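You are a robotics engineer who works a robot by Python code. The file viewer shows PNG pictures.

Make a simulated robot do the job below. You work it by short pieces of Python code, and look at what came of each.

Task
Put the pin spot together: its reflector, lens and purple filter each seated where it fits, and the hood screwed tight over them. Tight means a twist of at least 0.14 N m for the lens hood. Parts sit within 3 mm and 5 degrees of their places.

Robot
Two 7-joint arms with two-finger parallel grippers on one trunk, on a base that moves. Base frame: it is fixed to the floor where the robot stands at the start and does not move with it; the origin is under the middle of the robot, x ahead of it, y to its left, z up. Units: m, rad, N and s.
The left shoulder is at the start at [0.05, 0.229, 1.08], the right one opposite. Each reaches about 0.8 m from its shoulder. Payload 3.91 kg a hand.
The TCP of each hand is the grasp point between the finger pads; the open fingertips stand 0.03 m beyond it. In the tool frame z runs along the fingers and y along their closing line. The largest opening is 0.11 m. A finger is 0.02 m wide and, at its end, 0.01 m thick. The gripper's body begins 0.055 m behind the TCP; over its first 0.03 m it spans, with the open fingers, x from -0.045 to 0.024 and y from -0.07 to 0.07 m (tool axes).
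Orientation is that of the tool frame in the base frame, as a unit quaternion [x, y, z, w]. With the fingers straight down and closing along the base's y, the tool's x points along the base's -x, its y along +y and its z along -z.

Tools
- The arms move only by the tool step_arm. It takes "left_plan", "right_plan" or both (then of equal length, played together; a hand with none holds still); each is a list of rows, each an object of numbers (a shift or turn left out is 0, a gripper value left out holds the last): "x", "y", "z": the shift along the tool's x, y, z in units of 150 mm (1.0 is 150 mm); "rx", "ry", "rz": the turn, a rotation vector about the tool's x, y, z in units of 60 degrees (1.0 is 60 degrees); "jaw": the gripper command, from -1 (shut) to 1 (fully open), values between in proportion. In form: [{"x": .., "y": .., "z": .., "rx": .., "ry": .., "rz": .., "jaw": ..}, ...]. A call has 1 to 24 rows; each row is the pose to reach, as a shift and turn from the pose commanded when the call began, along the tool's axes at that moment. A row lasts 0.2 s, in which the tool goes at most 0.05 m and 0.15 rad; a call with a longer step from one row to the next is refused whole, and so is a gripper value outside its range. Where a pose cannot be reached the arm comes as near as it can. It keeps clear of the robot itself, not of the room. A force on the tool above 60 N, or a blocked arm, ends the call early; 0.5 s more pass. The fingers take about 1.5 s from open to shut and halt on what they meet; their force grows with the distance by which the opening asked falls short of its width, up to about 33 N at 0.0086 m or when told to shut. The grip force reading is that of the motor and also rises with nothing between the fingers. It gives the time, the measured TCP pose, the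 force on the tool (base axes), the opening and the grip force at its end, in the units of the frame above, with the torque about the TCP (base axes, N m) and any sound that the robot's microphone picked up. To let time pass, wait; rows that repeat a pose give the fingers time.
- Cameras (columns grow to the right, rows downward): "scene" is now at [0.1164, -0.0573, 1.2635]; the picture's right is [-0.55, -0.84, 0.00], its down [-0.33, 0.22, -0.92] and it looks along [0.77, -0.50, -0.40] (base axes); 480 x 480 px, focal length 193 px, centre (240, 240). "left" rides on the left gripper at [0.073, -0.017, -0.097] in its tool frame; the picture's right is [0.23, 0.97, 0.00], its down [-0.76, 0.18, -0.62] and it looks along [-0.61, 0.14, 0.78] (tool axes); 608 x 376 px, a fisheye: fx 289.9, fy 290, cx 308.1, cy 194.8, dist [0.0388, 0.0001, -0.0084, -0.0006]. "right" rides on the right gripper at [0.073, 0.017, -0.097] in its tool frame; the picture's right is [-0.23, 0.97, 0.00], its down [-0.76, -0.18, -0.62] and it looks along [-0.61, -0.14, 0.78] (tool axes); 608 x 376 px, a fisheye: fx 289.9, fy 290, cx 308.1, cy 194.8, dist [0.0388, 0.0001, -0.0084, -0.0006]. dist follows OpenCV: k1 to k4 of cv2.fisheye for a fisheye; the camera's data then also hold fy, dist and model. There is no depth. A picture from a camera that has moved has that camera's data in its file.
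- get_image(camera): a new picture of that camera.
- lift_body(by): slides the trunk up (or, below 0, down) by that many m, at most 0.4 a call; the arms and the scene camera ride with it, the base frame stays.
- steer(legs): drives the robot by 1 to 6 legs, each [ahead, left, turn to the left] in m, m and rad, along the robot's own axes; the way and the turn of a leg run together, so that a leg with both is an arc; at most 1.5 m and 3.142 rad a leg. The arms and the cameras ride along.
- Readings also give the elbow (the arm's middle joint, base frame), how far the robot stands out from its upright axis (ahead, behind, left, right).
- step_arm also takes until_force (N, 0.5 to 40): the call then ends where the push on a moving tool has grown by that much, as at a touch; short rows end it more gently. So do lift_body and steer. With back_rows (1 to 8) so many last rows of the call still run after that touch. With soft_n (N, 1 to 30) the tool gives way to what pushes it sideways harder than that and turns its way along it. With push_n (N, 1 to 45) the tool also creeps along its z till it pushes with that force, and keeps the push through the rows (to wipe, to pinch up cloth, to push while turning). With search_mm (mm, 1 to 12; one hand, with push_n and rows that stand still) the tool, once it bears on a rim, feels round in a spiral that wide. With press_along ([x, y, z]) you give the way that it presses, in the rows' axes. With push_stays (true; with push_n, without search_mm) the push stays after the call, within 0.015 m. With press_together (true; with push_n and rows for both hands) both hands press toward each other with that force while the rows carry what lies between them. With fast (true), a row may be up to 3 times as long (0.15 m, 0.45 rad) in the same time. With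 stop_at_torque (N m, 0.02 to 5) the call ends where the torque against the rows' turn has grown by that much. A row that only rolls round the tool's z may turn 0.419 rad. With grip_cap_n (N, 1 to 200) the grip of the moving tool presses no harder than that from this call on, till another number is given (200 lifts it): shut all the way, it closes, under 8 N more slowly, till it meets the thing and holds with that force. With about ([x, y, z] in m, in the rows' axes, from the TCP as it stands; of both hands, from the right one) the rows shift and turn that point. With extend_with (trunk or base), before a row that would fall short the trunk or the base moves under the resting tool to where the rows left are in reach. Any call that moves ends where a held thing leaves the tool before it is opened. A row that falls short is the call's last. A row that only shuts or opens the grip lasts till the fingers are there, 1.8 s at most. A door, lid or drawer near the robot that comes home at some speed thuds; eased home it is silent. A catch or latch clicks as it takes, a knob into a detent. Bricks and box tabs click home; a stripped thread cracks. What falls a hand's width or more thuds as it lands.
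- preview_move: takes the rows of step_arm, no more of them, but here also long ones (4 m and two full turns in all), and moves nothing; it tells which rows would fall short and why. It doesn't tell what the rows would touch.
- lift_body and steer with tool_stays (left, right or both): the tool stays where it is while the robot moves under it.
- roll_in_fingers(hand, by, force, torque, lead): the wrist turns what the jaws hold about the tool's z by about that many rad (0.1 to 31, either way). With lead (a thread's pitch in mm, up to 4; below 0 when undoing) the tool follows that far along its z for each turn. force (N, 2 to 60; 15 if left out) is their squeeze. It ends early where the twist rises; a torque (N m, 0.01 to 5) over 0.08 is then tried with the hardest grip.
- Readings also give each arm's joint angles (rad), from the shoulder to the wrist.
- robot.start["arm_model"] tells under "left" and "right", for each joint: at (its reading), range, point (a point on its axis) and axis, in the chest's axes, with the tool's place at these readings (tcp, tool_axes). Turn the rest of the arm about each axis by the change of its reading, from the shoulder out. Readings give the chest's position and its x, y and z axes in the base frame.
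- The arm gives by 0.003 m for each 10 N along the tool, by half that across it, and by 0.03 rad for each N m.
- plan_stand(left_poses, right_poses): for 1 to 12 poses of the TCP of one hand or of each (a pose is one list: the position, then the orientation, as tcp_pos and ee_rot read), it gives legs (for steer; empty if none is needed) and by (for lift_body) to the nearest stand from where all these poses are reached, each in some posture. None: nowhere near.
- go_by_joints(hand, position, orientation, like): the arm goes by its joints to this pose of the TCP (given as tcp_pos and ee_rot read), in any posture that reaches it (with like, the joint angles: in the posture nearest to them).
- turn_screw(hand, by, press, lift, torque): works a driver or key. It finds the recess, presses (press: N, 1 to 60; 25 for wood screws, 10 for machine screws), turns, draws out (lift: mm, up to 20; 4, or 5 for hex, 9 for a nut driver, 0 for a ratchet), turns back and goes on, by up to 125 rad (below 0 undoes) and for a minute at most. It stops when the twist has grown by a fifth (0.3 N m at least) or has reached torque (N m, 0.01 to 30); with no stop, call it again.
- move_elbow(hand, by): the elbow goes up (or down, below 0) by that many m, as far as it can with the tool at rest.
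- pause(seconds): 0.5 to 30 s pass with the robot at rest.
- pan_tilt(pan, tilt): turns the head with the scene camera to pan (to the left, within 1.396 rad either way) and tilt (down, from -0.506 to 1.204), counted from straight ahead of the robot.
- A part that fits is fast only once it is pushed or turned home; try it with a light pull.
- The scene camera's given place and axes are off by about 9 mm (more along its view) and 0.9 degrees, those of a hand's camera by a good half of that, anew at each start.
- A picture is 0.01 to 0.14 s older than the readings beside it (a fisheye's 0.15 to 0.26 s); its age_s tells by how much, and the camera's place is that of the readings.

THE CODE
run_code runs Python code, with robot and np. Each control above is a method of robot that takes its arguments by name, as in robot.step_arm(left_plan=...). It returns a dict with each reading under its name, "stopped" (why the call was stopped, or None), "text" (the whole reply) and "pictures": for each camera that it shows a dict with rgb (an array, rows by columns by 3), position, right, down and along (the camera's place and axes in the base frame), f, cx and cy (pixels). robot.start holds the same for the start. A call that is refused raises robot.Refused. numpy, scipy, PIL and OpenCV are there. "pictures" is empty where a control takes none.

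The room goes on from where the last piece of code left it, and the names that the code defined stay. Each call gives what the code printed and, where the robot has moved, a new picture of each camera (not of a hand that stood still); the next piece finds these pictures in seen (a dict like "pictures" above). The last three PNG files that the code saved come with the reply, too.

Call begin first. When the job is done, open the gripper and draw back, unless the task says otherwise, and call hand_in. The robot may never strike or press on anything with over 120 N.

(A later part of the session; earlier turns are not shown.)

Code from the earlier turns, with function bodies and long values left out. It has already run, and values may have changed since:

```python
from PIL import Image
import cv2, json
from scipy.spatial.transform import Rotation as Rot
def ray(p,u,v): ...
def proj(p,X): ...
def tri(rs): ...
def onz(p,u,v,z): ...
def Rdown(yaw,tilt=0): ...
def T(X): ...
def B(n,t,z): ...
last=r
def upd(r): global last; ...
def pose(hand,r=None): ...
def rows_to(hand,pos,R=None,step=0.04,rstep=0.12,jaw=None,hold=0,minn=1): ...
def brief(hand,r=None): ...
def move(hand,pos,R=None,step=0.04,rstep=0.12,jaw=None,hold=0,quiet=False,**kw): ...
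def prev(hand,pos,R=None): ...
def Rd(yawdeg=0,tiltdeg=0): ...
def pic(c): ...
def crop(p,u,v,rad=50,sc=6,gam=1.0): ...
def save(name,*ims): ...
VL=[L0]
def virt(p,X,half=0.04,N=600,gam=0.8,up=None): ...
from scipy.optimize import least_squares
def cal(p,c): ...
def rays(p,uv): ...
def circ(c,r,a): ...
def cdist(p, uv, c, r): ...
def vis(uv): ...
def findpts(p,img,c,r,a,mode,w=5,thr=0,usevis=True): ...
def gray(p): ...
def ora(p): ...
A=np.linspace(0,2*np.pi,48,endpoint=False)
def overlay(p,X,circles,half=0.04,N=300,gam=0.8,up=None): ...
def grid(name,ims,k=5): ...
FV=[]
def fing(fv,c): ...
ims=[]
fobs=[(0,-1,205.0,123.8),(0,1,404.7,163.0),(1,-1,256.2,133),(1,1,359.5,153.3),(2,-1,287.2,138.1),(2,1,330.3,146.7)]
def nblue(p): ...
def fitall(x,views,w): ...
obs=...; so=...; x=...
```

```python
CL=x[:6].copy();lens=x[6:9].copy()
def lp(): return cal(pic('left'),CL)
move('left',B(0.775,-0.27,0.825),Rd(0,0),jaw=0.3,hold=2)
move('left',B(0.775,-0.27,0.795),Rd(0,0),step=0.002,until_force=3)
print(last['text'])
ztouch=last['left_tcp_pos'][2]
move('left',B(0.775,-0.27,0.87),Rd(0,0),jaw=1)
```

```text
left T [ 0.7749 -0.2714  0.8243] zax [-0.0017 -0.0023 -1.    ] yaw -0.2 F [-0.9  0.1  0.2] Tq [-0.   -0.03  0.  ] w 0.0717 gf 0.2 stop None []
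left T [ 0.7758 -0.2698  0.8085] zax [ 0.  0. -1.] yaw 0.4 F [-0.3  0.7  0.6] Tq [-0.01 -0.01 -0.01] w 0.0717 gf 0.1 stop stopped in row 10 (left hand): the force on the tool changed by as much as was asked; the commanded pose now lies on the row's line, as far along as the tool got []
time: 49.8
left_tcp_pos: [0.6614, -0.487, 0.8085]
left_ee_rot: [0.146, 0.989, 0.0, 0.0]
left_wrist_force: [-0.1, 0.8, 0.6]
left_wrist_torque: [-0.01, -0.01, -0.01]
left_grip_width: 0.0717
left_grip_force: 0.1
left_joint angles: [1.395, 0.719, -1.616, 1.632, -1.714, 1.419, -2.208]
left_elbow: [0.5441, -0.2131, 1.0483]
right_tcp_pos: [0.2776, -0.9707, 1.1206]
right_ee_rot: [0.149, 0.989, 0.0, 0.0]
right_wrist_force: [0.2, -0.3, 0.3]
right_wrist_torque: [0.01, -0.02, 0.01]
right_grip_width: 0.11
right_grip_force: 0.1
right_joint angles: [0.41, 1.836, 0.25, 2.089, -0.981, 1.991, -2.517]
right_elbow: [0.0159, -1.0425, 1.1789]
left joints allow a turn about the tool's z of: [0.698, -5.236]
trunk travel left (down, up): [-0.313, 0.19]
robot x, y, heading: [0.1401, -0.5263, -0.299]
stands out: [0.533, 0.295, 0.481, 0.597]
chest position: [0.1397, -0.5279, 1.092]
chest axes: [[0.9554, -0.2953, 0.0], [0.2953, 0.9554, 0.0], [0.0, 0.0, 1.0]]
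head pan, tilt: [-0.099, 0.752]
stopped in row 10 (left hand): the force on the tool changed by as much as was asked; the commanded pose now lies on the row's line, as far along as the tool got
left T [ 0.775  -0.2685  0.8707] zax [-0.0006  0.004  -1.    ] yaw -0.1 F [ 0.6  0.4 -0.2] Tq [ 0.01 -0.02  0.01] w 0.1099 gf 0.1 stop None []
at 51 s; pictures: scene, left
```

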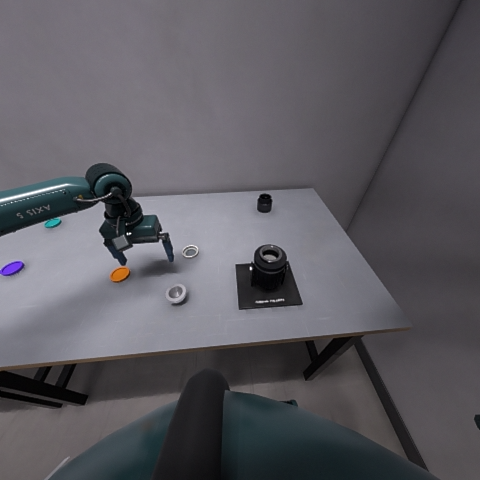

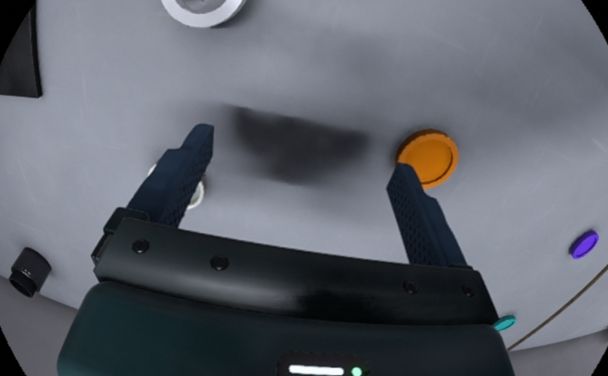

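```python
VC=[cal(v,CL) for v in VL]
r0,e=tri([ray(VC[0],340.5,90),ray(VC[1],313,131),ray(VC[2],308,173),ray(VC[8],470,72),ray(VC[12],323,26)]);print(T(r0),e)
b0,e=tri([ray(VC[5],297.5,127),ray(VC[6],239,163),ray(VC[8],207,104),ray(VC[9],221,27),ray(VC[0],112,100)]);print(T(b0),e)
grid('a.png',[overlay(VC[i],r0,[(r0,0.025),(r0,0.017)]) for i in (0,1,2,4,5,8,9,10,11,12)])
grid('b.png',[overlay(VC[i],b0,[(b0,0.027),(b0,0.02)],half=0.05,N=400,gam=0.55) for i in (0,2,5,6,7,8,9,10)],4)
```

```text
[ 0.6941 -0.3417  0.8047] [0.0021, 0.002, 0.0018, 0.0025, 0.0015]
[ 0.7114 -0.5733  0.9018] [0.0013, 0.0009, 0.0006, 0.0002, 0.0008]
at 51 s; pictures: a.png, b.png
```

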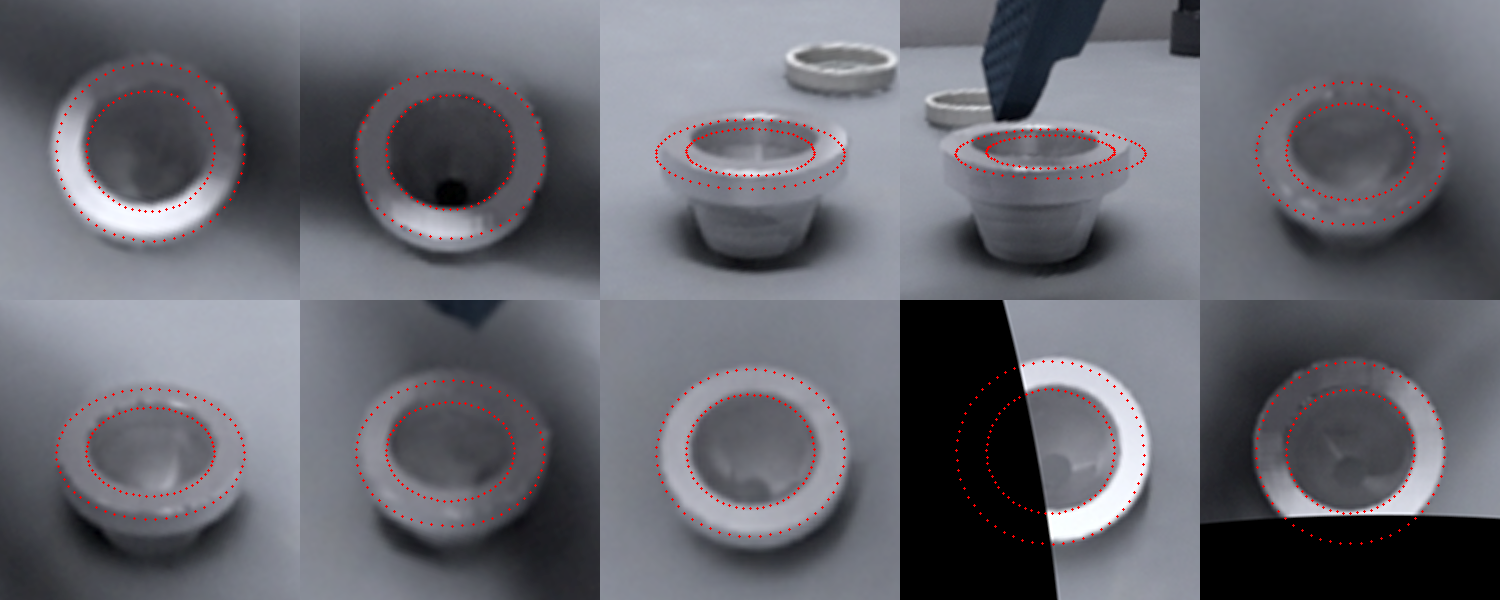

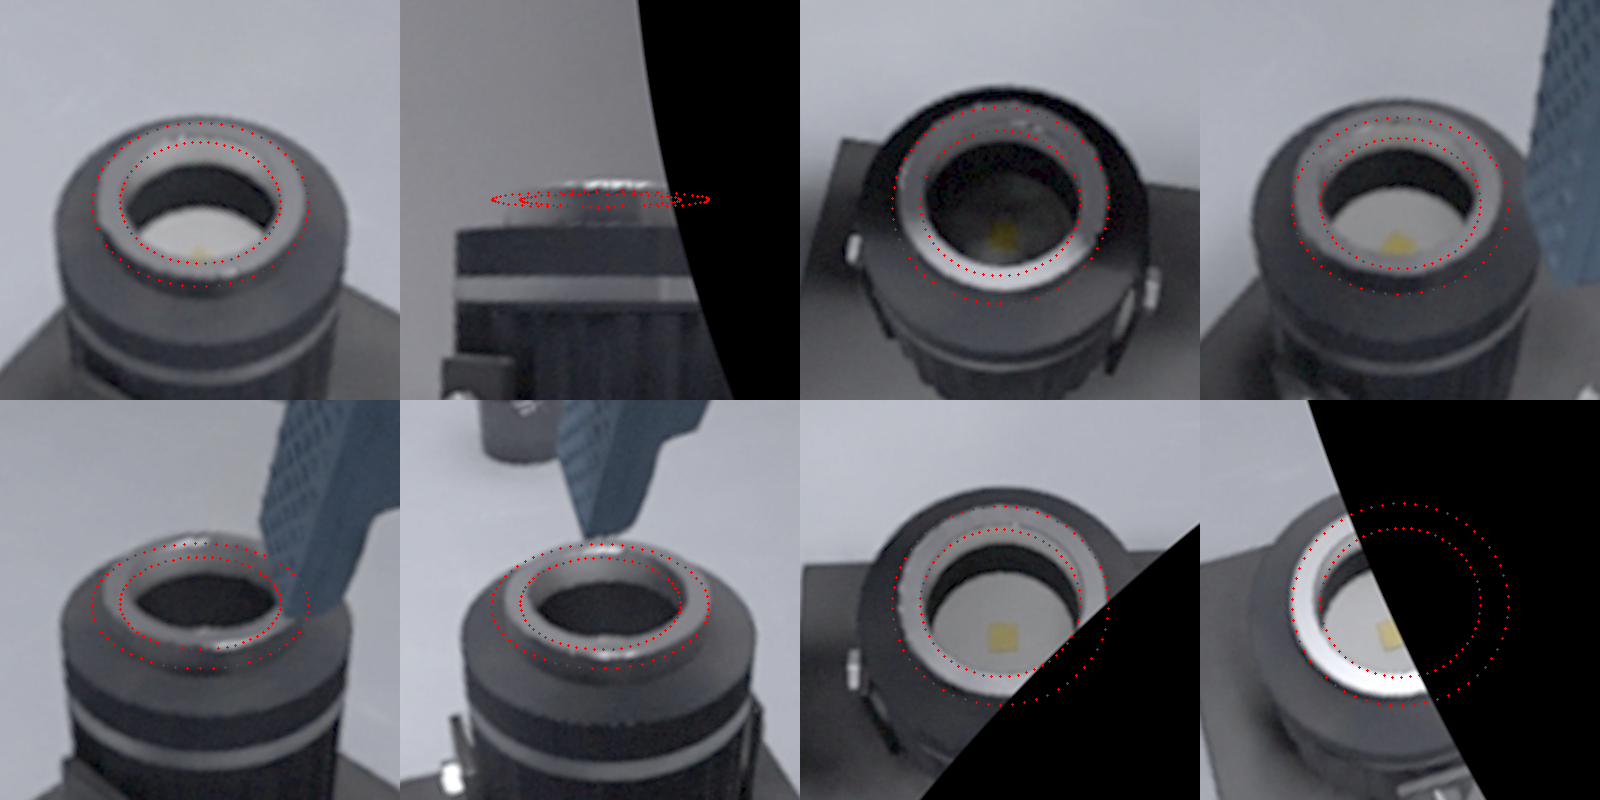

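```python
def fitc(ps,c,r,mode='abs',w=(4,3,2),thr=4,imgf=gray,fixz=False,fixr=False,arc=None,usevis=True,verbose=True):
    y=np.r_[c,r].astype(float);y0=y.copy()
    for ww in w:
        ob=[]
        for p in ps:
            az=np.arctan2(*(y[:3]-p['position'])[[1,0]])
            a=A if arc is None else az+np.linspace(arc[0],arc[1],36)
            uv,_=findpts(p,imgf(p),y[:3],y[3],a,mode,ww,thr,usevis)
            if len(uv)>4: ob.append((p,uv))
        f=lambda y:np.concatenate([cdist(p,uv,y[:3],y[3]) for p,uv in ob]+[[(y[2]-y0[2])*(1e5 if fixz else 0),(y[3]-y0[3])*(1e5 if fixr else 0)]])
        so=least_squares(f,y,loss='soft_l1',f_scale=0.4,x_scale=0.001);y=so.x
    if verbose: print('fit',T(y[:3]),'r',round(y[3],4),'med',round(float(np.median(np.abs(so.fun))),2),'n',len(so.fun))
    return y[:3],y[3]
r0[2]=0.8075
move('left',B(0.693,-0.342,0.88),Rd(0,0),hold=3);p1=lp()
move('left',B(0.665,-0.342,0.86),Rd(0,0),hold=3);p2=lp()
c,rr=fitc([p1,p2,VC[0],VC[1],VC[2],VC[10],VC[12]],r0,0.017,'up')
c1,_=fitc([p1],c,rr,'up',fixz=True);c2,_=fitc([p2],c,rr,'up',fixz=True)
refl=c
grid('a.png',[overlay(p,c,[(c,0.025),(c,rr),(c-[0,0,0.01],0.025)],N=500) for p in (p1,p2,VC[2])],3)
```

```text
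left T [ 0.6918 -0.3421  0.8808] zax [ 0.0043 -0.0014 -1.    ] yaw -0.1 F [-0.8 -0.8 -0.2] Tq [-0.01 -0.03 -0.01] w 0.1099 gf 0.1 stop None []
left T [ 0.6649 -0.3425  0.8609] zax [ 0.0023 -0.0017 -1.    ] yaw -0.1 F [ 0.5 -0.4 -0.6] Tq [0.04 0.01 0.  ] w 0.1099 gf 0.1 stop None []
fit [ 0.6945 -0.3414  0.808 ] r 0.0171 med 0.78 n 317
fit [ 0.6939 -0.3401  0.808 ] r 0.0171 med 0.11 n 50
fit [ 0.6954 -0.3409  0.808 ] r 0.0171 med 0.19 n 50
at 53 s; pictures: scene, left, a.png
```

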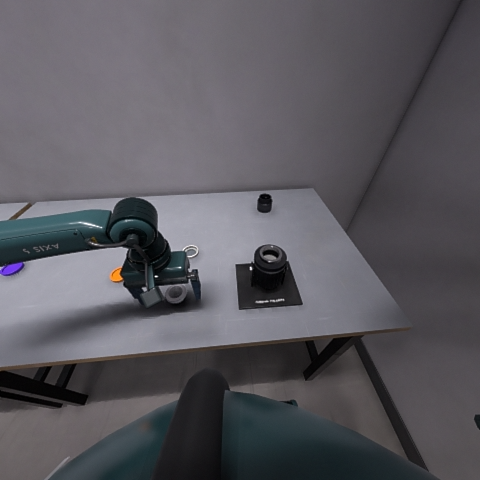

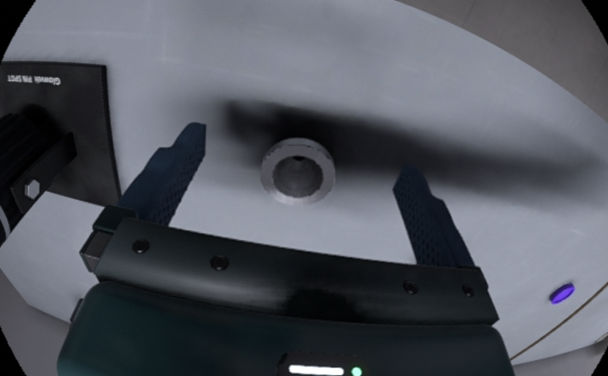

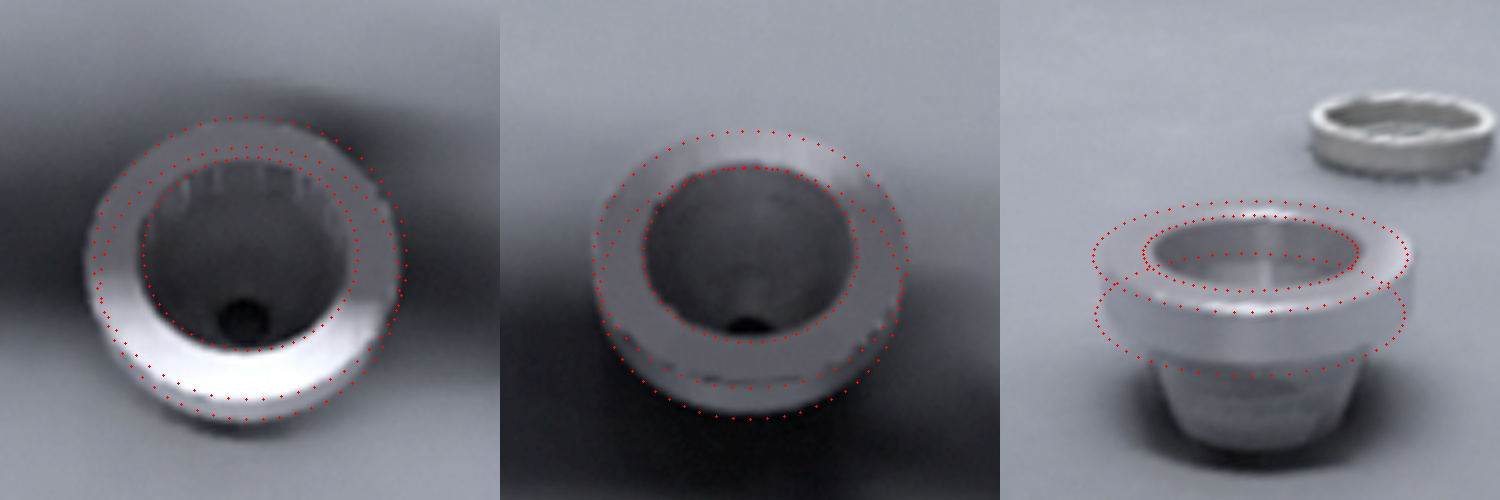

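```python
move('left',B(0.69,-0.40,0.98),Rd(0,0))
move('left',B(0.711,-0.573,0.975),Rd(0,0),hold=3);q1=lp()
move('left',B(0.685,-0.573,0.965),Rd(0,0),hold=3);q2=lp()
b0=B(0.7125,-0.5733,0.904)
c,rr=fitc([q1,q2]+[VC[i] for i in (0,5,6,8,9)],b0,0.0255,'down',w=(3,2,2))
c1,_=fitc([q1],c,rr,'down',w=(3,2),fixz=True);c2,_=fitc([q2],c,rr,'down',w=(3,2),fixz=True)
grid('a.png',[overlay(p,c,[(c,0.0185),(c,rr)],half=0.045,N=500,gam=0.6) for p in (q1,q2,VC[8])],3)
prev('right',B(0.71,-0.74,0.93),Rd(90,55))
prev('right',B(0.64,-0.72,0.93),Rd(60,55))
```

```text
left T [ 0.6926 -0.4015  0.9792] zax [ 0.  0. -1.] yaw 0.1 F [ 0.5  0.9 -0.4] Tq [-0.02  0.   -0.01] w 0.1099 gf 0.0 stop None []
left T [ 0.7111 -0.5738  0.9733] zax [-0.0049  0.0053 -1.    ] yaw 0.1 F [ 0.5  0.6 -0.7] Tq [-0.01  0.03  0.02] w 0.1099 gf 0.0 stop None []
left T [ 0.6843 -0.5714  0.9656] zax [ 0.002   0.0003 -1.    ] yaw -0.1 F [ 0.4 -0.8 -0.3] Tq [ 0.   -0.01 -0.02] w 0.1099 gf 0.1 stop None []
fit [ 0.7127 -0.5743  0.904 ] r 0.0257 med 0.7 n 306
fit [ 0.713  -0.5747  0.904 ] r 0.0256 med 0.16 n 50
fit [ 0.7127 -0.5741  0.904 ] r 0.0258 med 0.12 n 50
right hand would fall short: row 4, 5, 6, 7, 8 (row 4: joint 6, 7 at its end (1 is at the shoulder); short by 0.016 m and 0.105 rad; another posture of the arm reaches the last pose; with extend_with the robot looks for a place from which the rows are in reach)
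right hand would fall short: row 4, 5, 6 (row 4: joint 6, 7 at its end (1 is at the shoulder); short by 0.009 m and 0.052 rad; another posture of the arm reaches the last pose; with extend_with the robot looks for a place from which the rows are in reach)
at 57 s; pictures: scene, left, a.png
```

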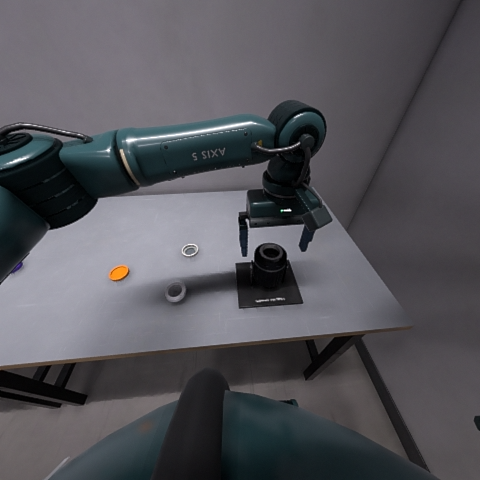

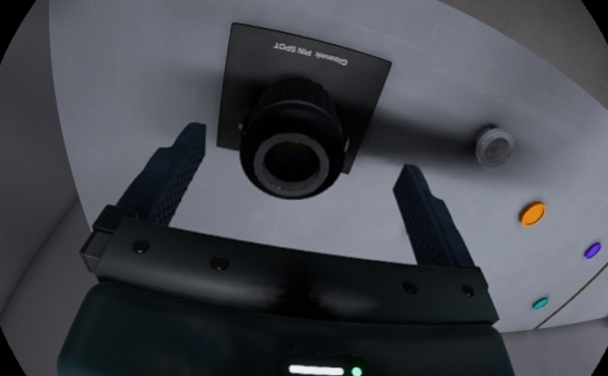

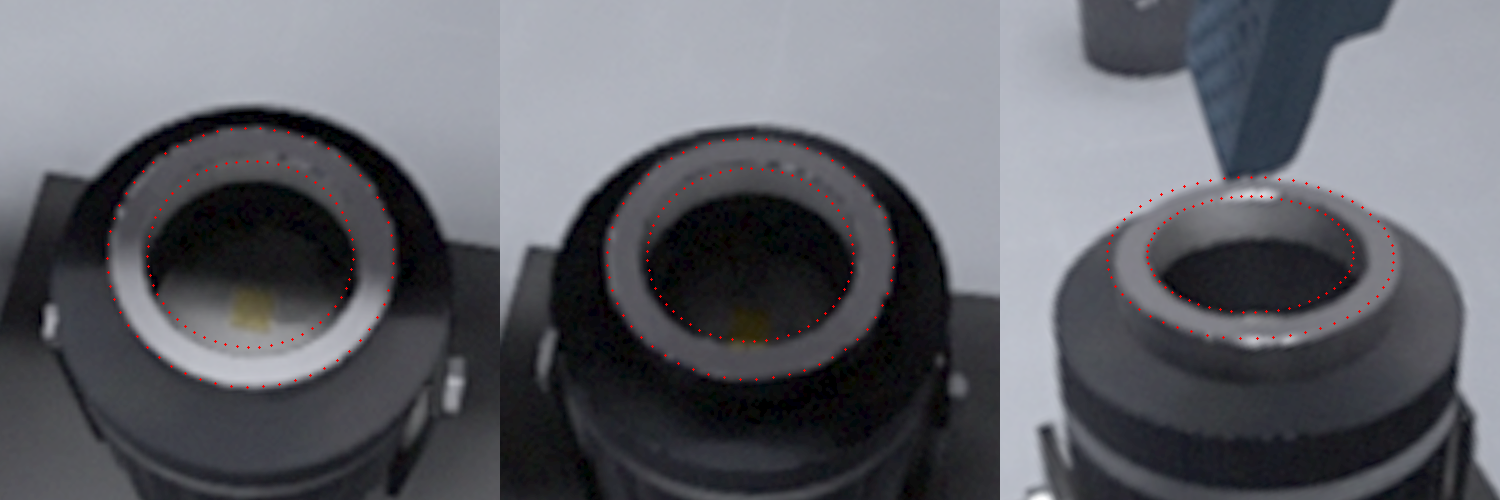

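```python
neck=B(0.7128,-0.5744,0.904)
AM=robot.start['arm_model']
def fk(hand,q,r=None):
    r=r or last;m=AM[hand];Rm=np.eye(3);t=np.zeros(3);pts=[]
    for i in range(7):
        a=np.array(m['axis'][i]);a=a/np.linalg.norm(a);p=np.array(m['point'][i]);pts.append(Rm@p+t)
        Ri=Rot.from_rotvec(a*(q[i]-m['at'][i])).as_matrix()
        t=t+Rm@(p-Ri@p);Rm=Rm@Ri
    C=np.array(r['chest axes']).T;c=np.array(r['chest position'])
    return C@(Rm@np.array(m['tcp'])+t)+c,Rot.from_matrix(C@Rm@np.array(m['tool_axes']).T),np.array(pts)@C.T+c
def ik(hand,pos,R,q0,r=None,wq=0.003):
    rg=np.array(AM[hand]['range']);q0=np.clip(q0,rg[:,0]+.06,rg[:,1]-.06)
    def f(q):
        p,Rq,_=fk(hand,q,r);return np.r_[p-pos,0.2*(R.inv()*Rq).as_rotvec(),wq*(q-q0)]
    so=least_squares(f,q0,bounds=(rg[:,0]+.05,rg[:,1]-.05));return so.x,np.linalg.norm(so.fun[:6])
qr=np.array(last['right_joint angles']);print(qr,fk('right',qr)[0],last['right_tcp_pos'])
for pos,R in [(B(0.71,-0.74,0.93),Rd(90,55)),(B(0.62,-0.71,0.93),Rd(55,55)),(B(0.59,-0.68,0.93),Rd(40,55))]:
    for q0 in (qr,np.r_[qr[:6],2.5],np.array([1,1,1.2,2,0,1,0]),np.array([1,1,1.2,2,1.5,1,0])):
        q,e=ik('right',pos,R,q0);print(q.round(2),round(e,4),T(fk('right',q)[2][3]))
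    print()
```

```text
[ 0.398  1.857  0.265  2.073 -0.965  1.988 -2.527] [ 0.2777 -0.9705  1.1209] [0.2776, -0.9707, 1.1206]
[ 1.87  1.05 -2.52  1.48 -2.81 -1.19 -2.24] 0.1028 [ 0.5022 -0.9543  1.1189]
[ 0.44  0.98 -0.16  1.74 -1.16  1.6   2.02] 0.0001 [ 0.4321 -0.9474  0.9361]
[2.21 0.06 2.52 1.73 1.15 1.6  0.32] 0.0001 [ 0.5975 -0.7226  1.2574]
[ 1.95 -0.19  2.18  1.73  1.44  1.96  0.22] 0.0 [ 0.6298 -0.6487  1.1903]

[-0.07  2.26 -0.55  2.45 -2.23 -0.36 -2.61] 0.0003 [ 0.3711 -0.9371  1.2733]
[ 0.56  1.9  -0.93  2.45 -0.76  0.31  2.11] 0.0003 [ 0.3045 -0.9893  1.1657]
[2.54 0.17 2.52 2.45 1.52 1.18 0.12] 0.0002 [ 0.5247 -0.7549  1.3278]
[ 2.26 -0.16  2.34  2.45  1.67  1.62  0.13] 0.0001 [ 0.5865 -0.6566  1.2723]

[-0.06  2.15 -0.56  2.46 -2.15 -0.27 -2.61] 0.0562 [ 0.3673 -0.9566  1.2453]
[ 0.54  1.87 -0.97  2.46 -0.83  0.23  2.27] 0.0562 [ 0.3108 -0.9922  1.1569]
[2.43 0.11 2.52 2.46 1.64 1.31 0.18] 0.0561 [ 0.5537 -0.7357  1.3073]
[ 2.31 -0.04  2.45  2.46  1.7   1.5   0.2 ] 0.0561 [ 0.5794 -0.6913  1.2843]
at 57 s; pictures: none, as the robot has not moved
```

```python
move('left',B(0.69,-0.40,0.98),Rd(0,0))
def roll(hand,ang,step=0.3,**kw):
    n=int(np.ceil(abs(ang)/step))
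    return upd(robot.step_arm(**{hand+'_plan':[dict(rz=float(ang*i/n/np.radians(60))) for i in range(1,n+1)]},**kw))
move('right',B(0.62,-0.82,1.07),Rd(0,0))
roll('right',np.radians(270));brief('right');print(last['right_joint angles'],T(np.array(last['right_elbow'])))
prev('right',B(0.71,-0.74,0.94),Rd(90,55))
```

```text
left T [ 0.6878 -0.4018  0.9791] zax [ 0.0003 -0.002  -1.    ] yaw -0.1 F [ 0.7 -0.4  0.1] Tq [ 0.05  0.01 -0.02] w 0.1099 gf 0.0 stop None []
right T [ 0.6196 -0.8188  1.0724] zax [-0.0017 -0.0023 -1.    ] yaw 0.1 F [-0.  -0.2  0.5] Tq [-0.   -0.02 -0.02] w 0.11 gf 0.1 stop None []
right T [ 0.6196 -0.8188  1.0719] zax [ 0.  0. -1.] yaw 89.6 F [ 0.7 -0.3 -0.1] Tq [-0.04  0.01 -0.01] w 0.11 gf 0.1 stop None []
[0.106, 2.318, 0.063, 2.04, -0.822, 1.396, 1.962] [ 0.3382 -0.918   1.2982]
every row is in reach
at 63 s; pictures: scene, right, left
```

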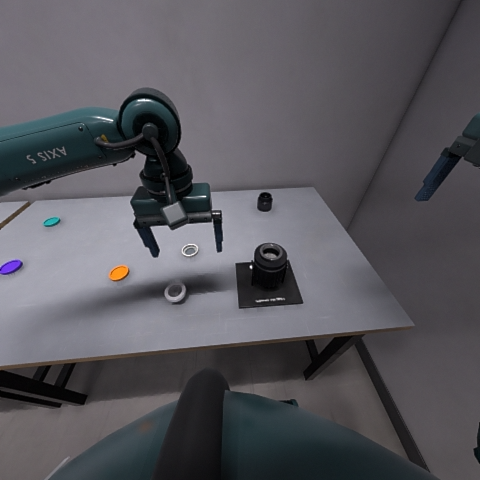

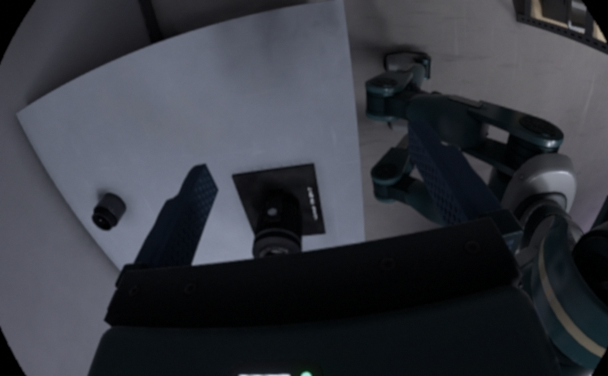

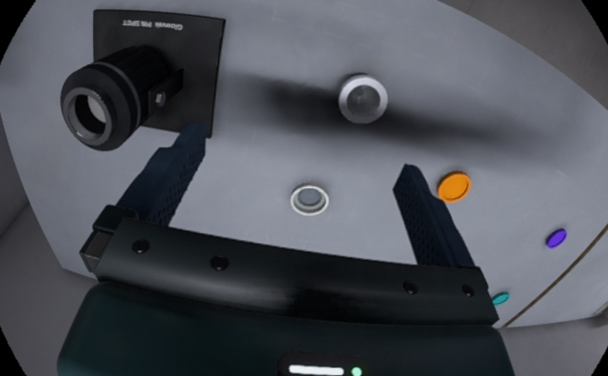

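```python
move('right',B(0.715,-0.76,0.96),Rd(90,55))
move('right',B(0.715,-0.715,0.925),Rd(90,55),step=0.02,hold=2)
print(last['right_joint angles'],T(np.array(last['right_elbow'])))
def goto(hand,pos,R,jaw=None,step=0.04,tol=0.0006,**kw):
    # move, then correct the remaining error once or twice
    move(hand,pos,R,step=step,jaw=jaw,hold=1,quiet=True,**kw)
    for _ in range(2):
        if last['stopped']: break
        p,Rc=pose(hand)
        if np.linalg.norm(p-pos)<tol and (Rc.inv()*R).magnitude()<0.005: break
        move(hand,pos,R,hold=1,quiet=True,**kw)
    brief(hand)
goto('left',B(0.6945,-0.3405,0.87),Rd(0,0),jaw=0.35)
goto('left',B(0.6945,-0.3405,0.831),Rd(0,0),step=0.01)
p=lp();c,_=fitc([p],refl,0.0171,'up',fixz=True,usevis=False)
pr=pic('right')
save('a.png',overlay(p,c,[(c,0.025),(c,0.017)],N=600,half=0.05),virt(pr,neck,0.06,gam=0.6)['rgb'])
```

```text
right T [ 0.7149 -0.7623  0.9591] zax [-0.0019  0.8202 -0.572 ] yaw 90.1 F [ 0.4 -0.8 -0.6] Tq [ 0.01 -0.01 -0.02] w 0.11 gf 0.1 stop None []
right T [ 0.7155 -0.7132  0.9248] zax [-0.0019  0.8202 -0.572 ] yaw 90.1 F [-0.1  0.2  0.2] Tq [ 0.   -0.01 -0.03] w 0.11 gf 0.1 stop None []
[-0.862, 2.046, 0.463, 1.763, -0.19, 0.965, 1.356] [ 0.4658 -0.9655  1.1699]
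left T [ 0.6957 -0.3396  0.8701] zax [-0.0003  0.002  -1.    ] yaw -0.1 F [ 0.5  0.4 -0.2] Tq [-0.01  0.02  0.01] w 0.0742 gf 0.1 stop None []
left T [ 0.6947 -0.3406  0.8307] zax [-0.0006  0.004  -1.    ] yaw -0.3 F [0.  0.2 1.1] Tq [0. 0. 0.] w 0.0742 gf 0.0 stop None []
fit [ 0.6944 -0.3405  0.808 ] r 0.0172 med 0.16 n 50
at 71 s; pictures: scene, right, left, a.png
```

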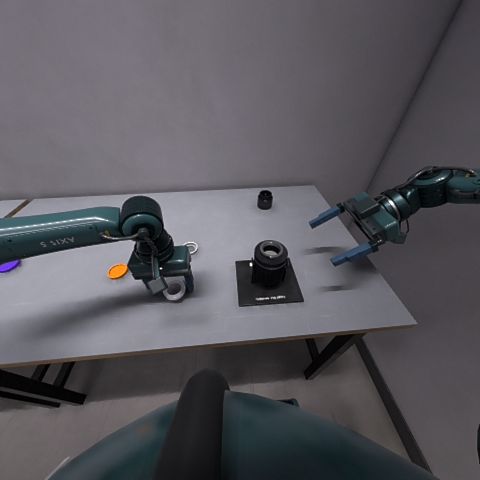

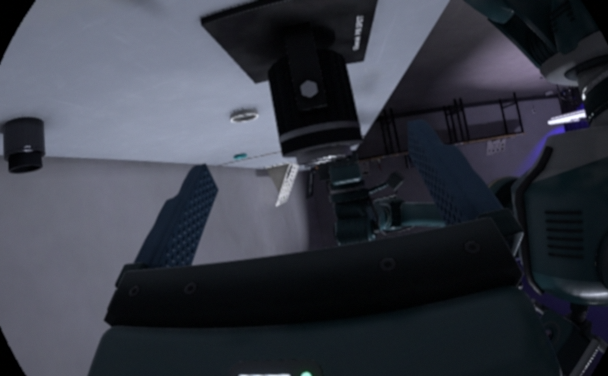

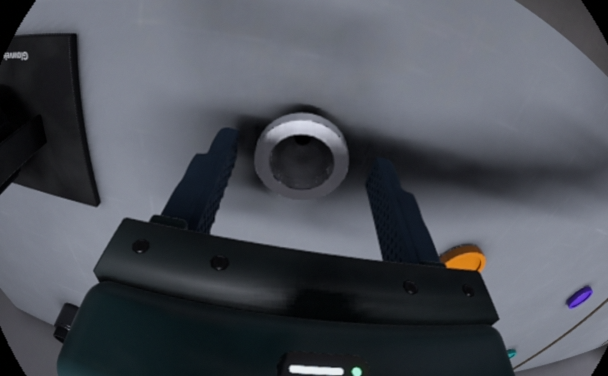

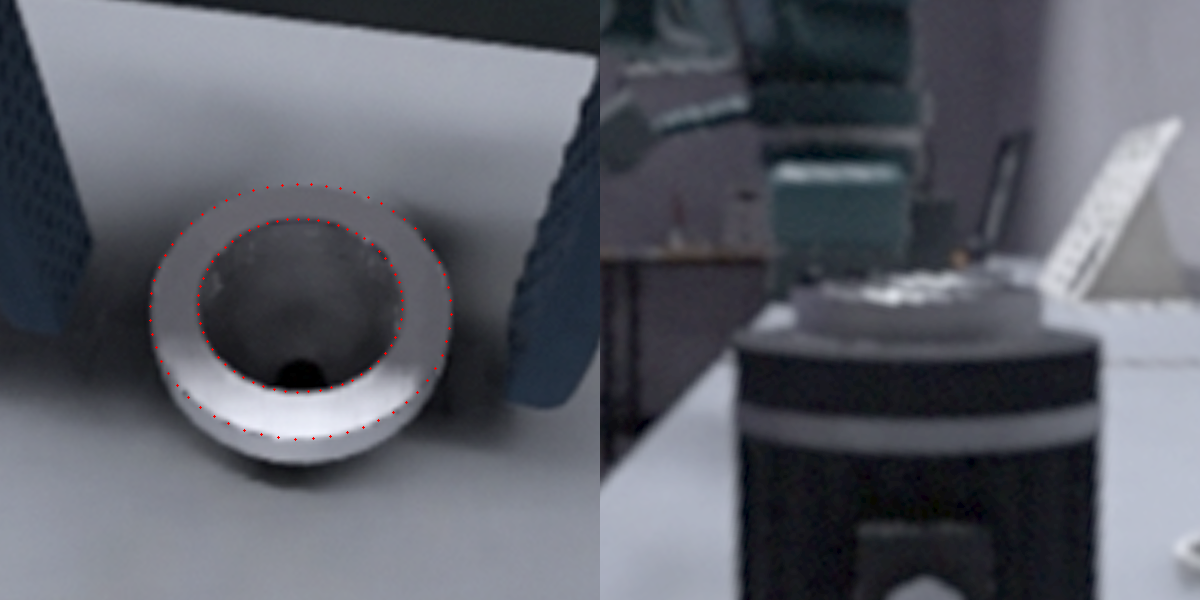

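```python
def jaw(hand,j,n=3,**kw):
    r=upd(robot.step_arm(**{hand+'_plan':[dict(jaw=float(j))]*n},**kw));brief(hand);return r
jaw('left',0.03)
jaw('left',-1,grip_cap_n=15)
tp,R=pose('left')
move('left',tp+[0,0,0.02],Rd(0,0),step=0.01)
move('left',B(0.695,-0.36,0.985),Rd(0,0),hold=2)
p=lp();tp,R=pose('left')
c,_=fitc([p],tp+R.apply([0,0,0.0227]),0.0171,'abs',fixz=True,usevis=False)
print('in hand',R.inv().apply(c-tp))
pr=pic('right')
save('a.png',overlay(p,c,[(c,0.025),(c,0.017)],N=600,half=0.05),virt(pr,c,0.06,gam=0.6)['rgb'])
```

```text
left T [ 0.6947 -0.3405  0.8306] zax [-0.0006  0.004  -1.    ] yaw -0.3 F [ 0.6 -0.5  0.2] Tq [-0.01 -0.   -0.05] w 0.057 gf 0.1 stop None []
left T [ 0.6948 -0.3405  0.8306] zax [-0.0006  0.004  -1.    ] yaw -0.3 F [ 0.3  0.1 -0.3] Tq [-0.02  0.02 -0.02] w 0.0481 gf 12.2 stop None []
left T [ 0.6955 -0.3404  0.8512] zax [-0.0006  0.004  -1.    ] yaw -0.3 F [-0.4 -0.5 -0.9] Tq [-0.    0.01  0.02] w 0.0481 gf 12.5 stop None []
left T [ 0.6945 -0.3587  0.985 ] zax [-0.0014 -0.0043 -1.    ] yaw 0.4 F [ 0.2 -1.3 -0.4] Tq [-0.03 -0.01  0.03] w 0.0481 gf 12.4 stop None []
fit [ 0.6954 -0.359   0.9623] r 0.0174 med 0.18 n 40
in hand [-0.0009 -0.0003  0.0227]
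at 75 s; pictures: scene, left, a.png
```

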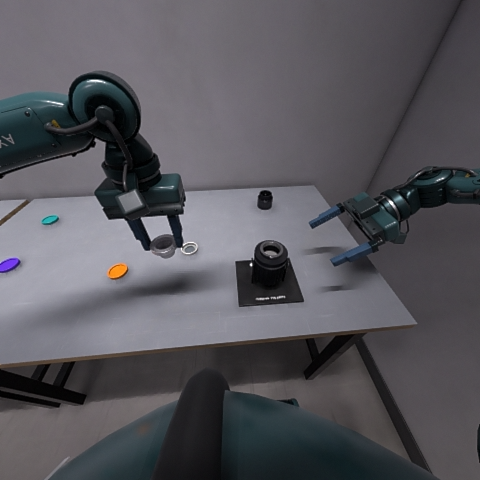

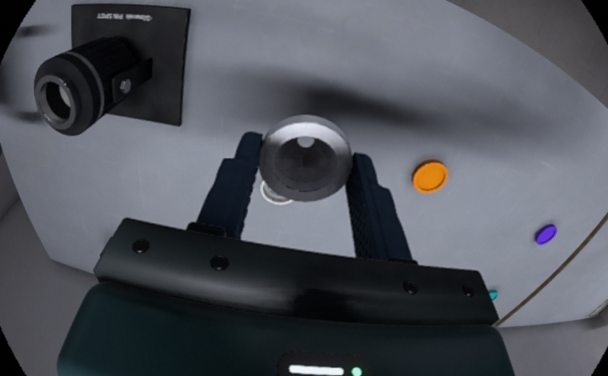

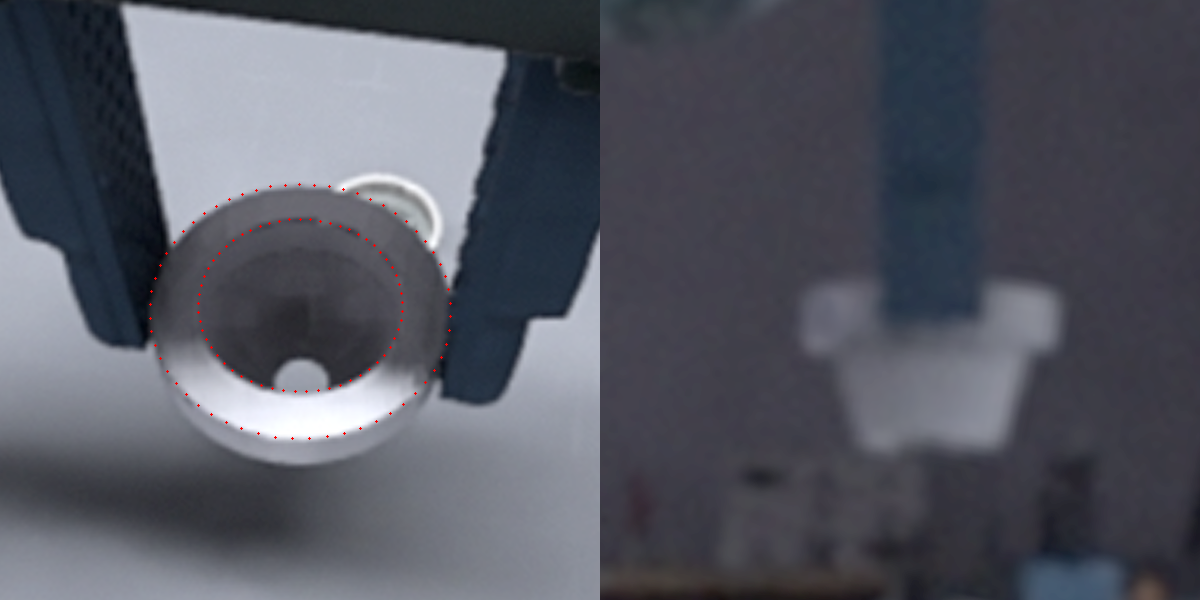

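```python
off=np.array([-0.0006,-0.0002,0.0227])
R0=Rd(0,0)
tgt=neck-R0.apply([off[0],off[1],0])
goto('left',np.r_[tgt[:2],0.985],R0)
goto('left',np.r_[tgt[:2],0.960],R0,step=0.01)
p=lp();pr=pic('right')
save('a.png',overlay(p,neck,[(neck,0.0257)],N=600,half=0.05,gam=0.6),virt(pr,neck+[0,0,0.01],0.05,gam=0.6)['rgb'])
```

```text
left T [ 0.7112 -0.573   0.9858] zax [ 0.0042 -0.0014 -1.    ] yaw -0.2 F [-0.3  0.2 -1.1] Tq [-0.01 -0.01  0.  ] w 0.0481 gf 12.6 stop None []
left T [ 0.7127 -0.5729  0.9607] zax [-0.004  -0.0006 -1.    ] yaw 0.3 F [-0.3 -0.7  0.3] Tq [-0.01  0.01  0.02] w 0.0481 gf 12.5 stop None []
at 80 s; pictures: scene, left, a.png
```

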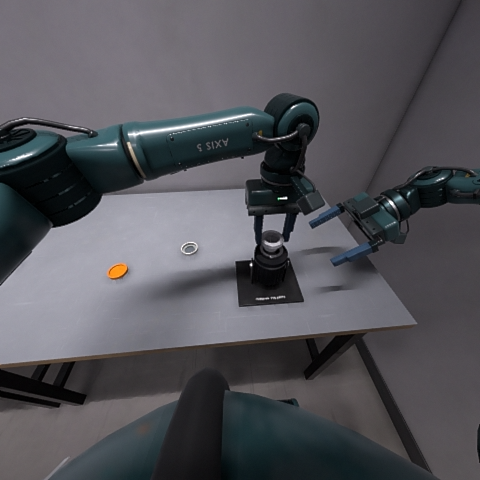

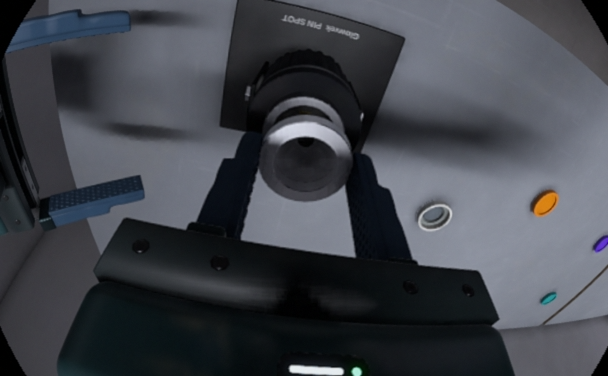

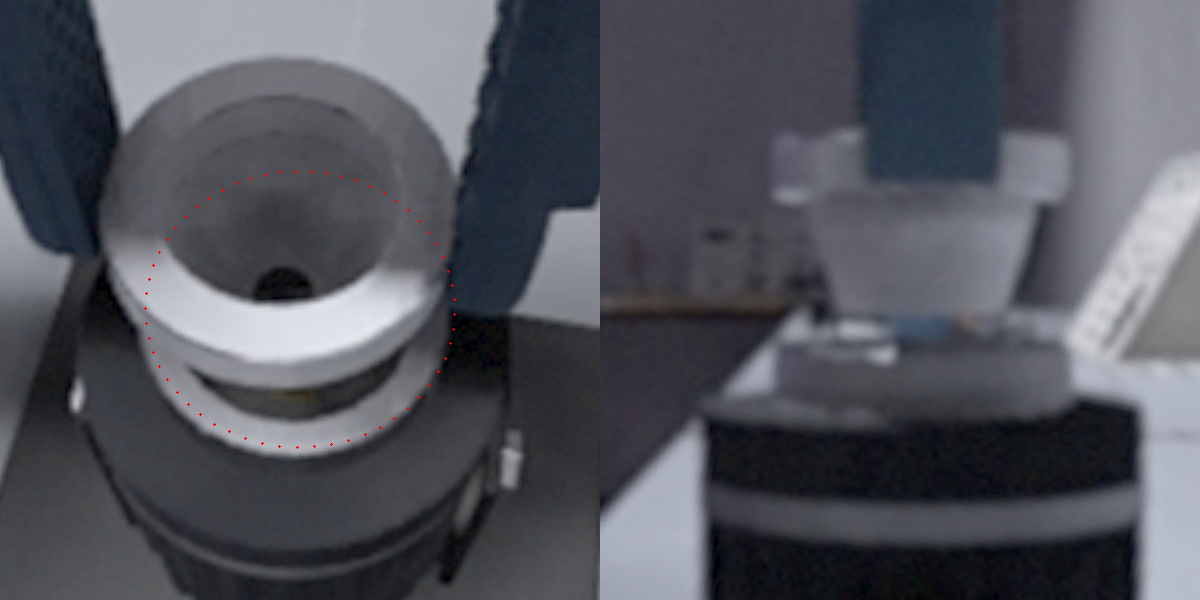

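```python
def down(hand,dz,step=0.002,f=3,**kw):
    n=min(24,int(np.ceil(abs(dz)/step)))
    r=upd(robot.step_arm(**{hand+'_plan':[dict(z=float(dz*i/n/0.15)) for i in range(1,n+1)]},until_force=f,**kw));brief(hand);return r
down('left',0.028,f=4)
p=lp();pr=pic('right')
save('a.png',overlay(p,neck,[(neck,0.0257)],N=600,half=0.05,gam=0.6),virt(pr,neck+[0,0,0.01],0.05,gam=0.6)['rgb'])
```

```text
left T [ 0.7109 -0.5748  0.939 ] zax [-0.005  -0.0068 -1.    ] yaw 0.3 F [ 0.2 -2.7 -0.1] Tq [-0.08  0.04  0.02] w 0.0481 gf 12.4 stop stopped in row 12 (left hand): the force on the tool changed by as much as was asked; the commanded pose now lies on the row's line, as far along as the tool got []
at 83 s; pictures: scene, left, a.png
```

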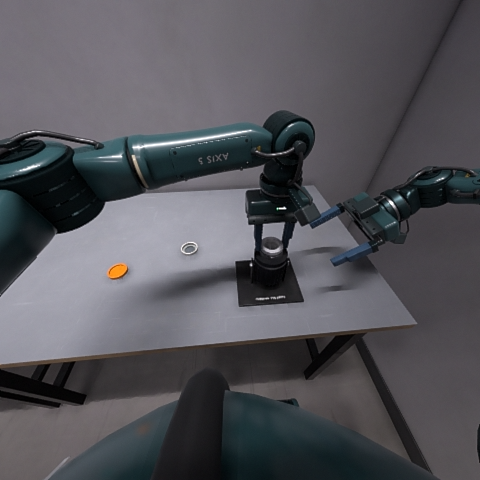

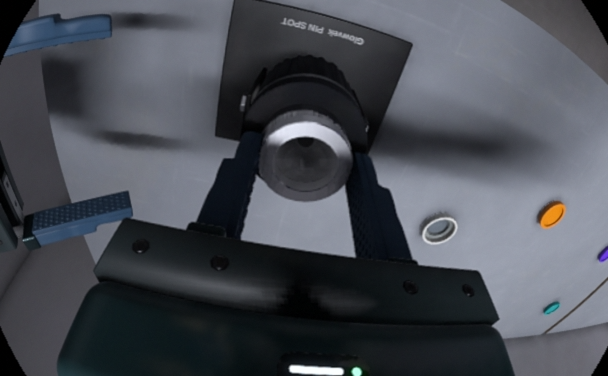

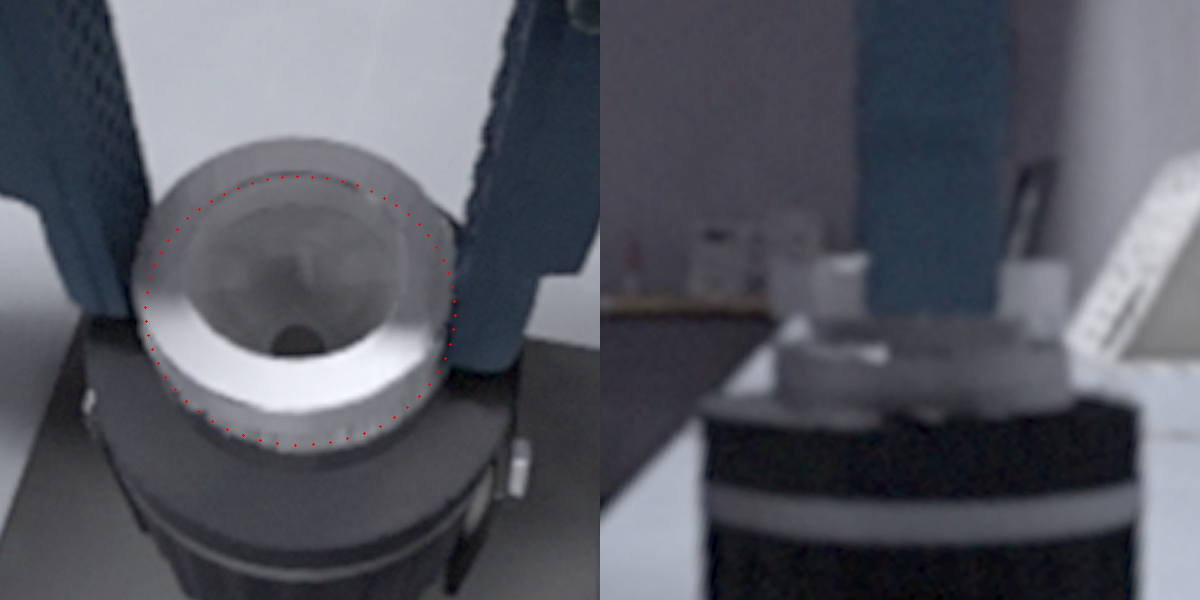

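```python
r=upd(robot.step_arm(left_plan=[dict(z=0.0)]*8,push_n=5,soft_n=1.5));brief('left');print(r['text'].split('\n')[-1])
p=lp();pr=pic('right')
save('a.png',overlay(p,neck,[(neck,0.0257)],N=600,half=0.05,gam=0.6),virt(pr,neck+[0,0,0.01],0.05,gam=0.6)['rgb'])
```

```text
left T [ 0.712  -0.5756  0.9359] zax [-0.0003  0.002  -1.    ] yaw 0.2 F [ 0.4 -0.9  4.5] Tq [ 0.04 -0.03  0.  ] w 0.0481 gf 12.4 stop None []
head pan, tilt: [-0.099, 0.752]
at 85 s; pictures: scene, left, a.png
```

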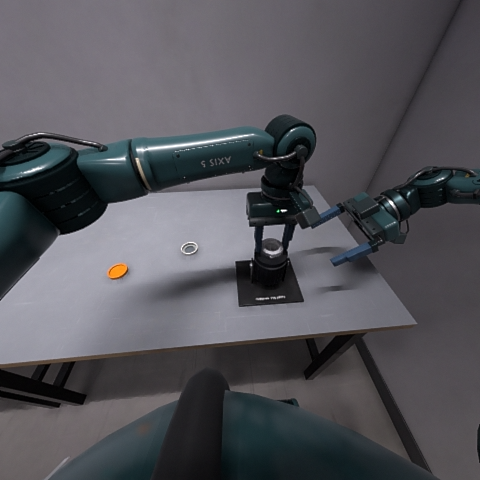

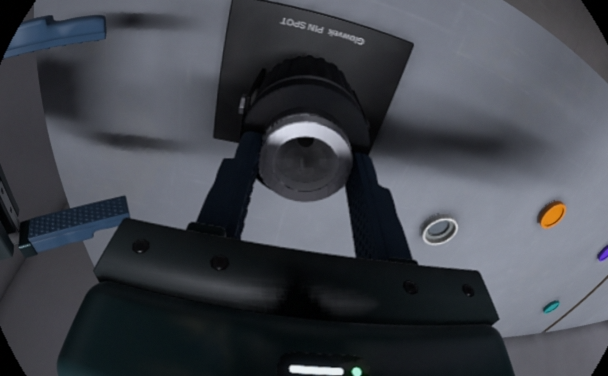

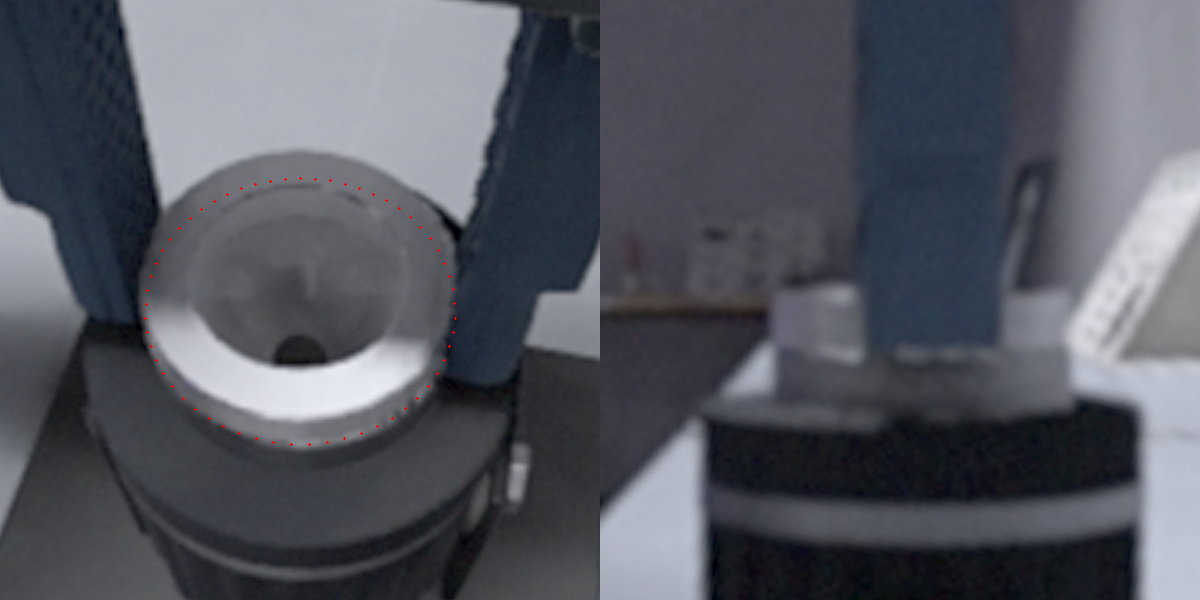

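```python
seatR=pose('left')[0].copy()
jaw('left',0.35)
move('left',seatR+[0,0,0.035],R0,step=0.01,hold=2)
p=lp();pr=pic('right')
ctop,_=fitc([p],neck+[0,0,0.0095],0.0171,'up',fixz=True,usevis=False)
save('a.png',overlay(p,ctop,[(ctop,0.025),(ctop,0.0171)],N=600,half=0.05,gam=0.6),virt(pr,neck+[0,0,0.01],0.05,gam=0.6)['rgb'])
```

```text
left T [ 0.7121 -0.5755  0.9359] zax [-0.002  -0.0003 -1.    ] yaw 0.2 F [ 0.6 -0.1  0.5] Tq [ 0.02 -0.03 -0.01] w 0.0739 gf 0.1 stop None []
left T [ 0.7118 -0.5746  0.9693] zax [-0.004  -0.0006 -1.    ] yaw 0.2 F [-0.5 -0.4  0.4] Tq [-0.03 -0.02 -0.01] w 0.0739 gf 0.0 stop None []
fit [ 0.7128 -0.5738  0.9135] r 0.0174 med 0.09 n 39
at 88 s; pictures: scene, left, a.png
```

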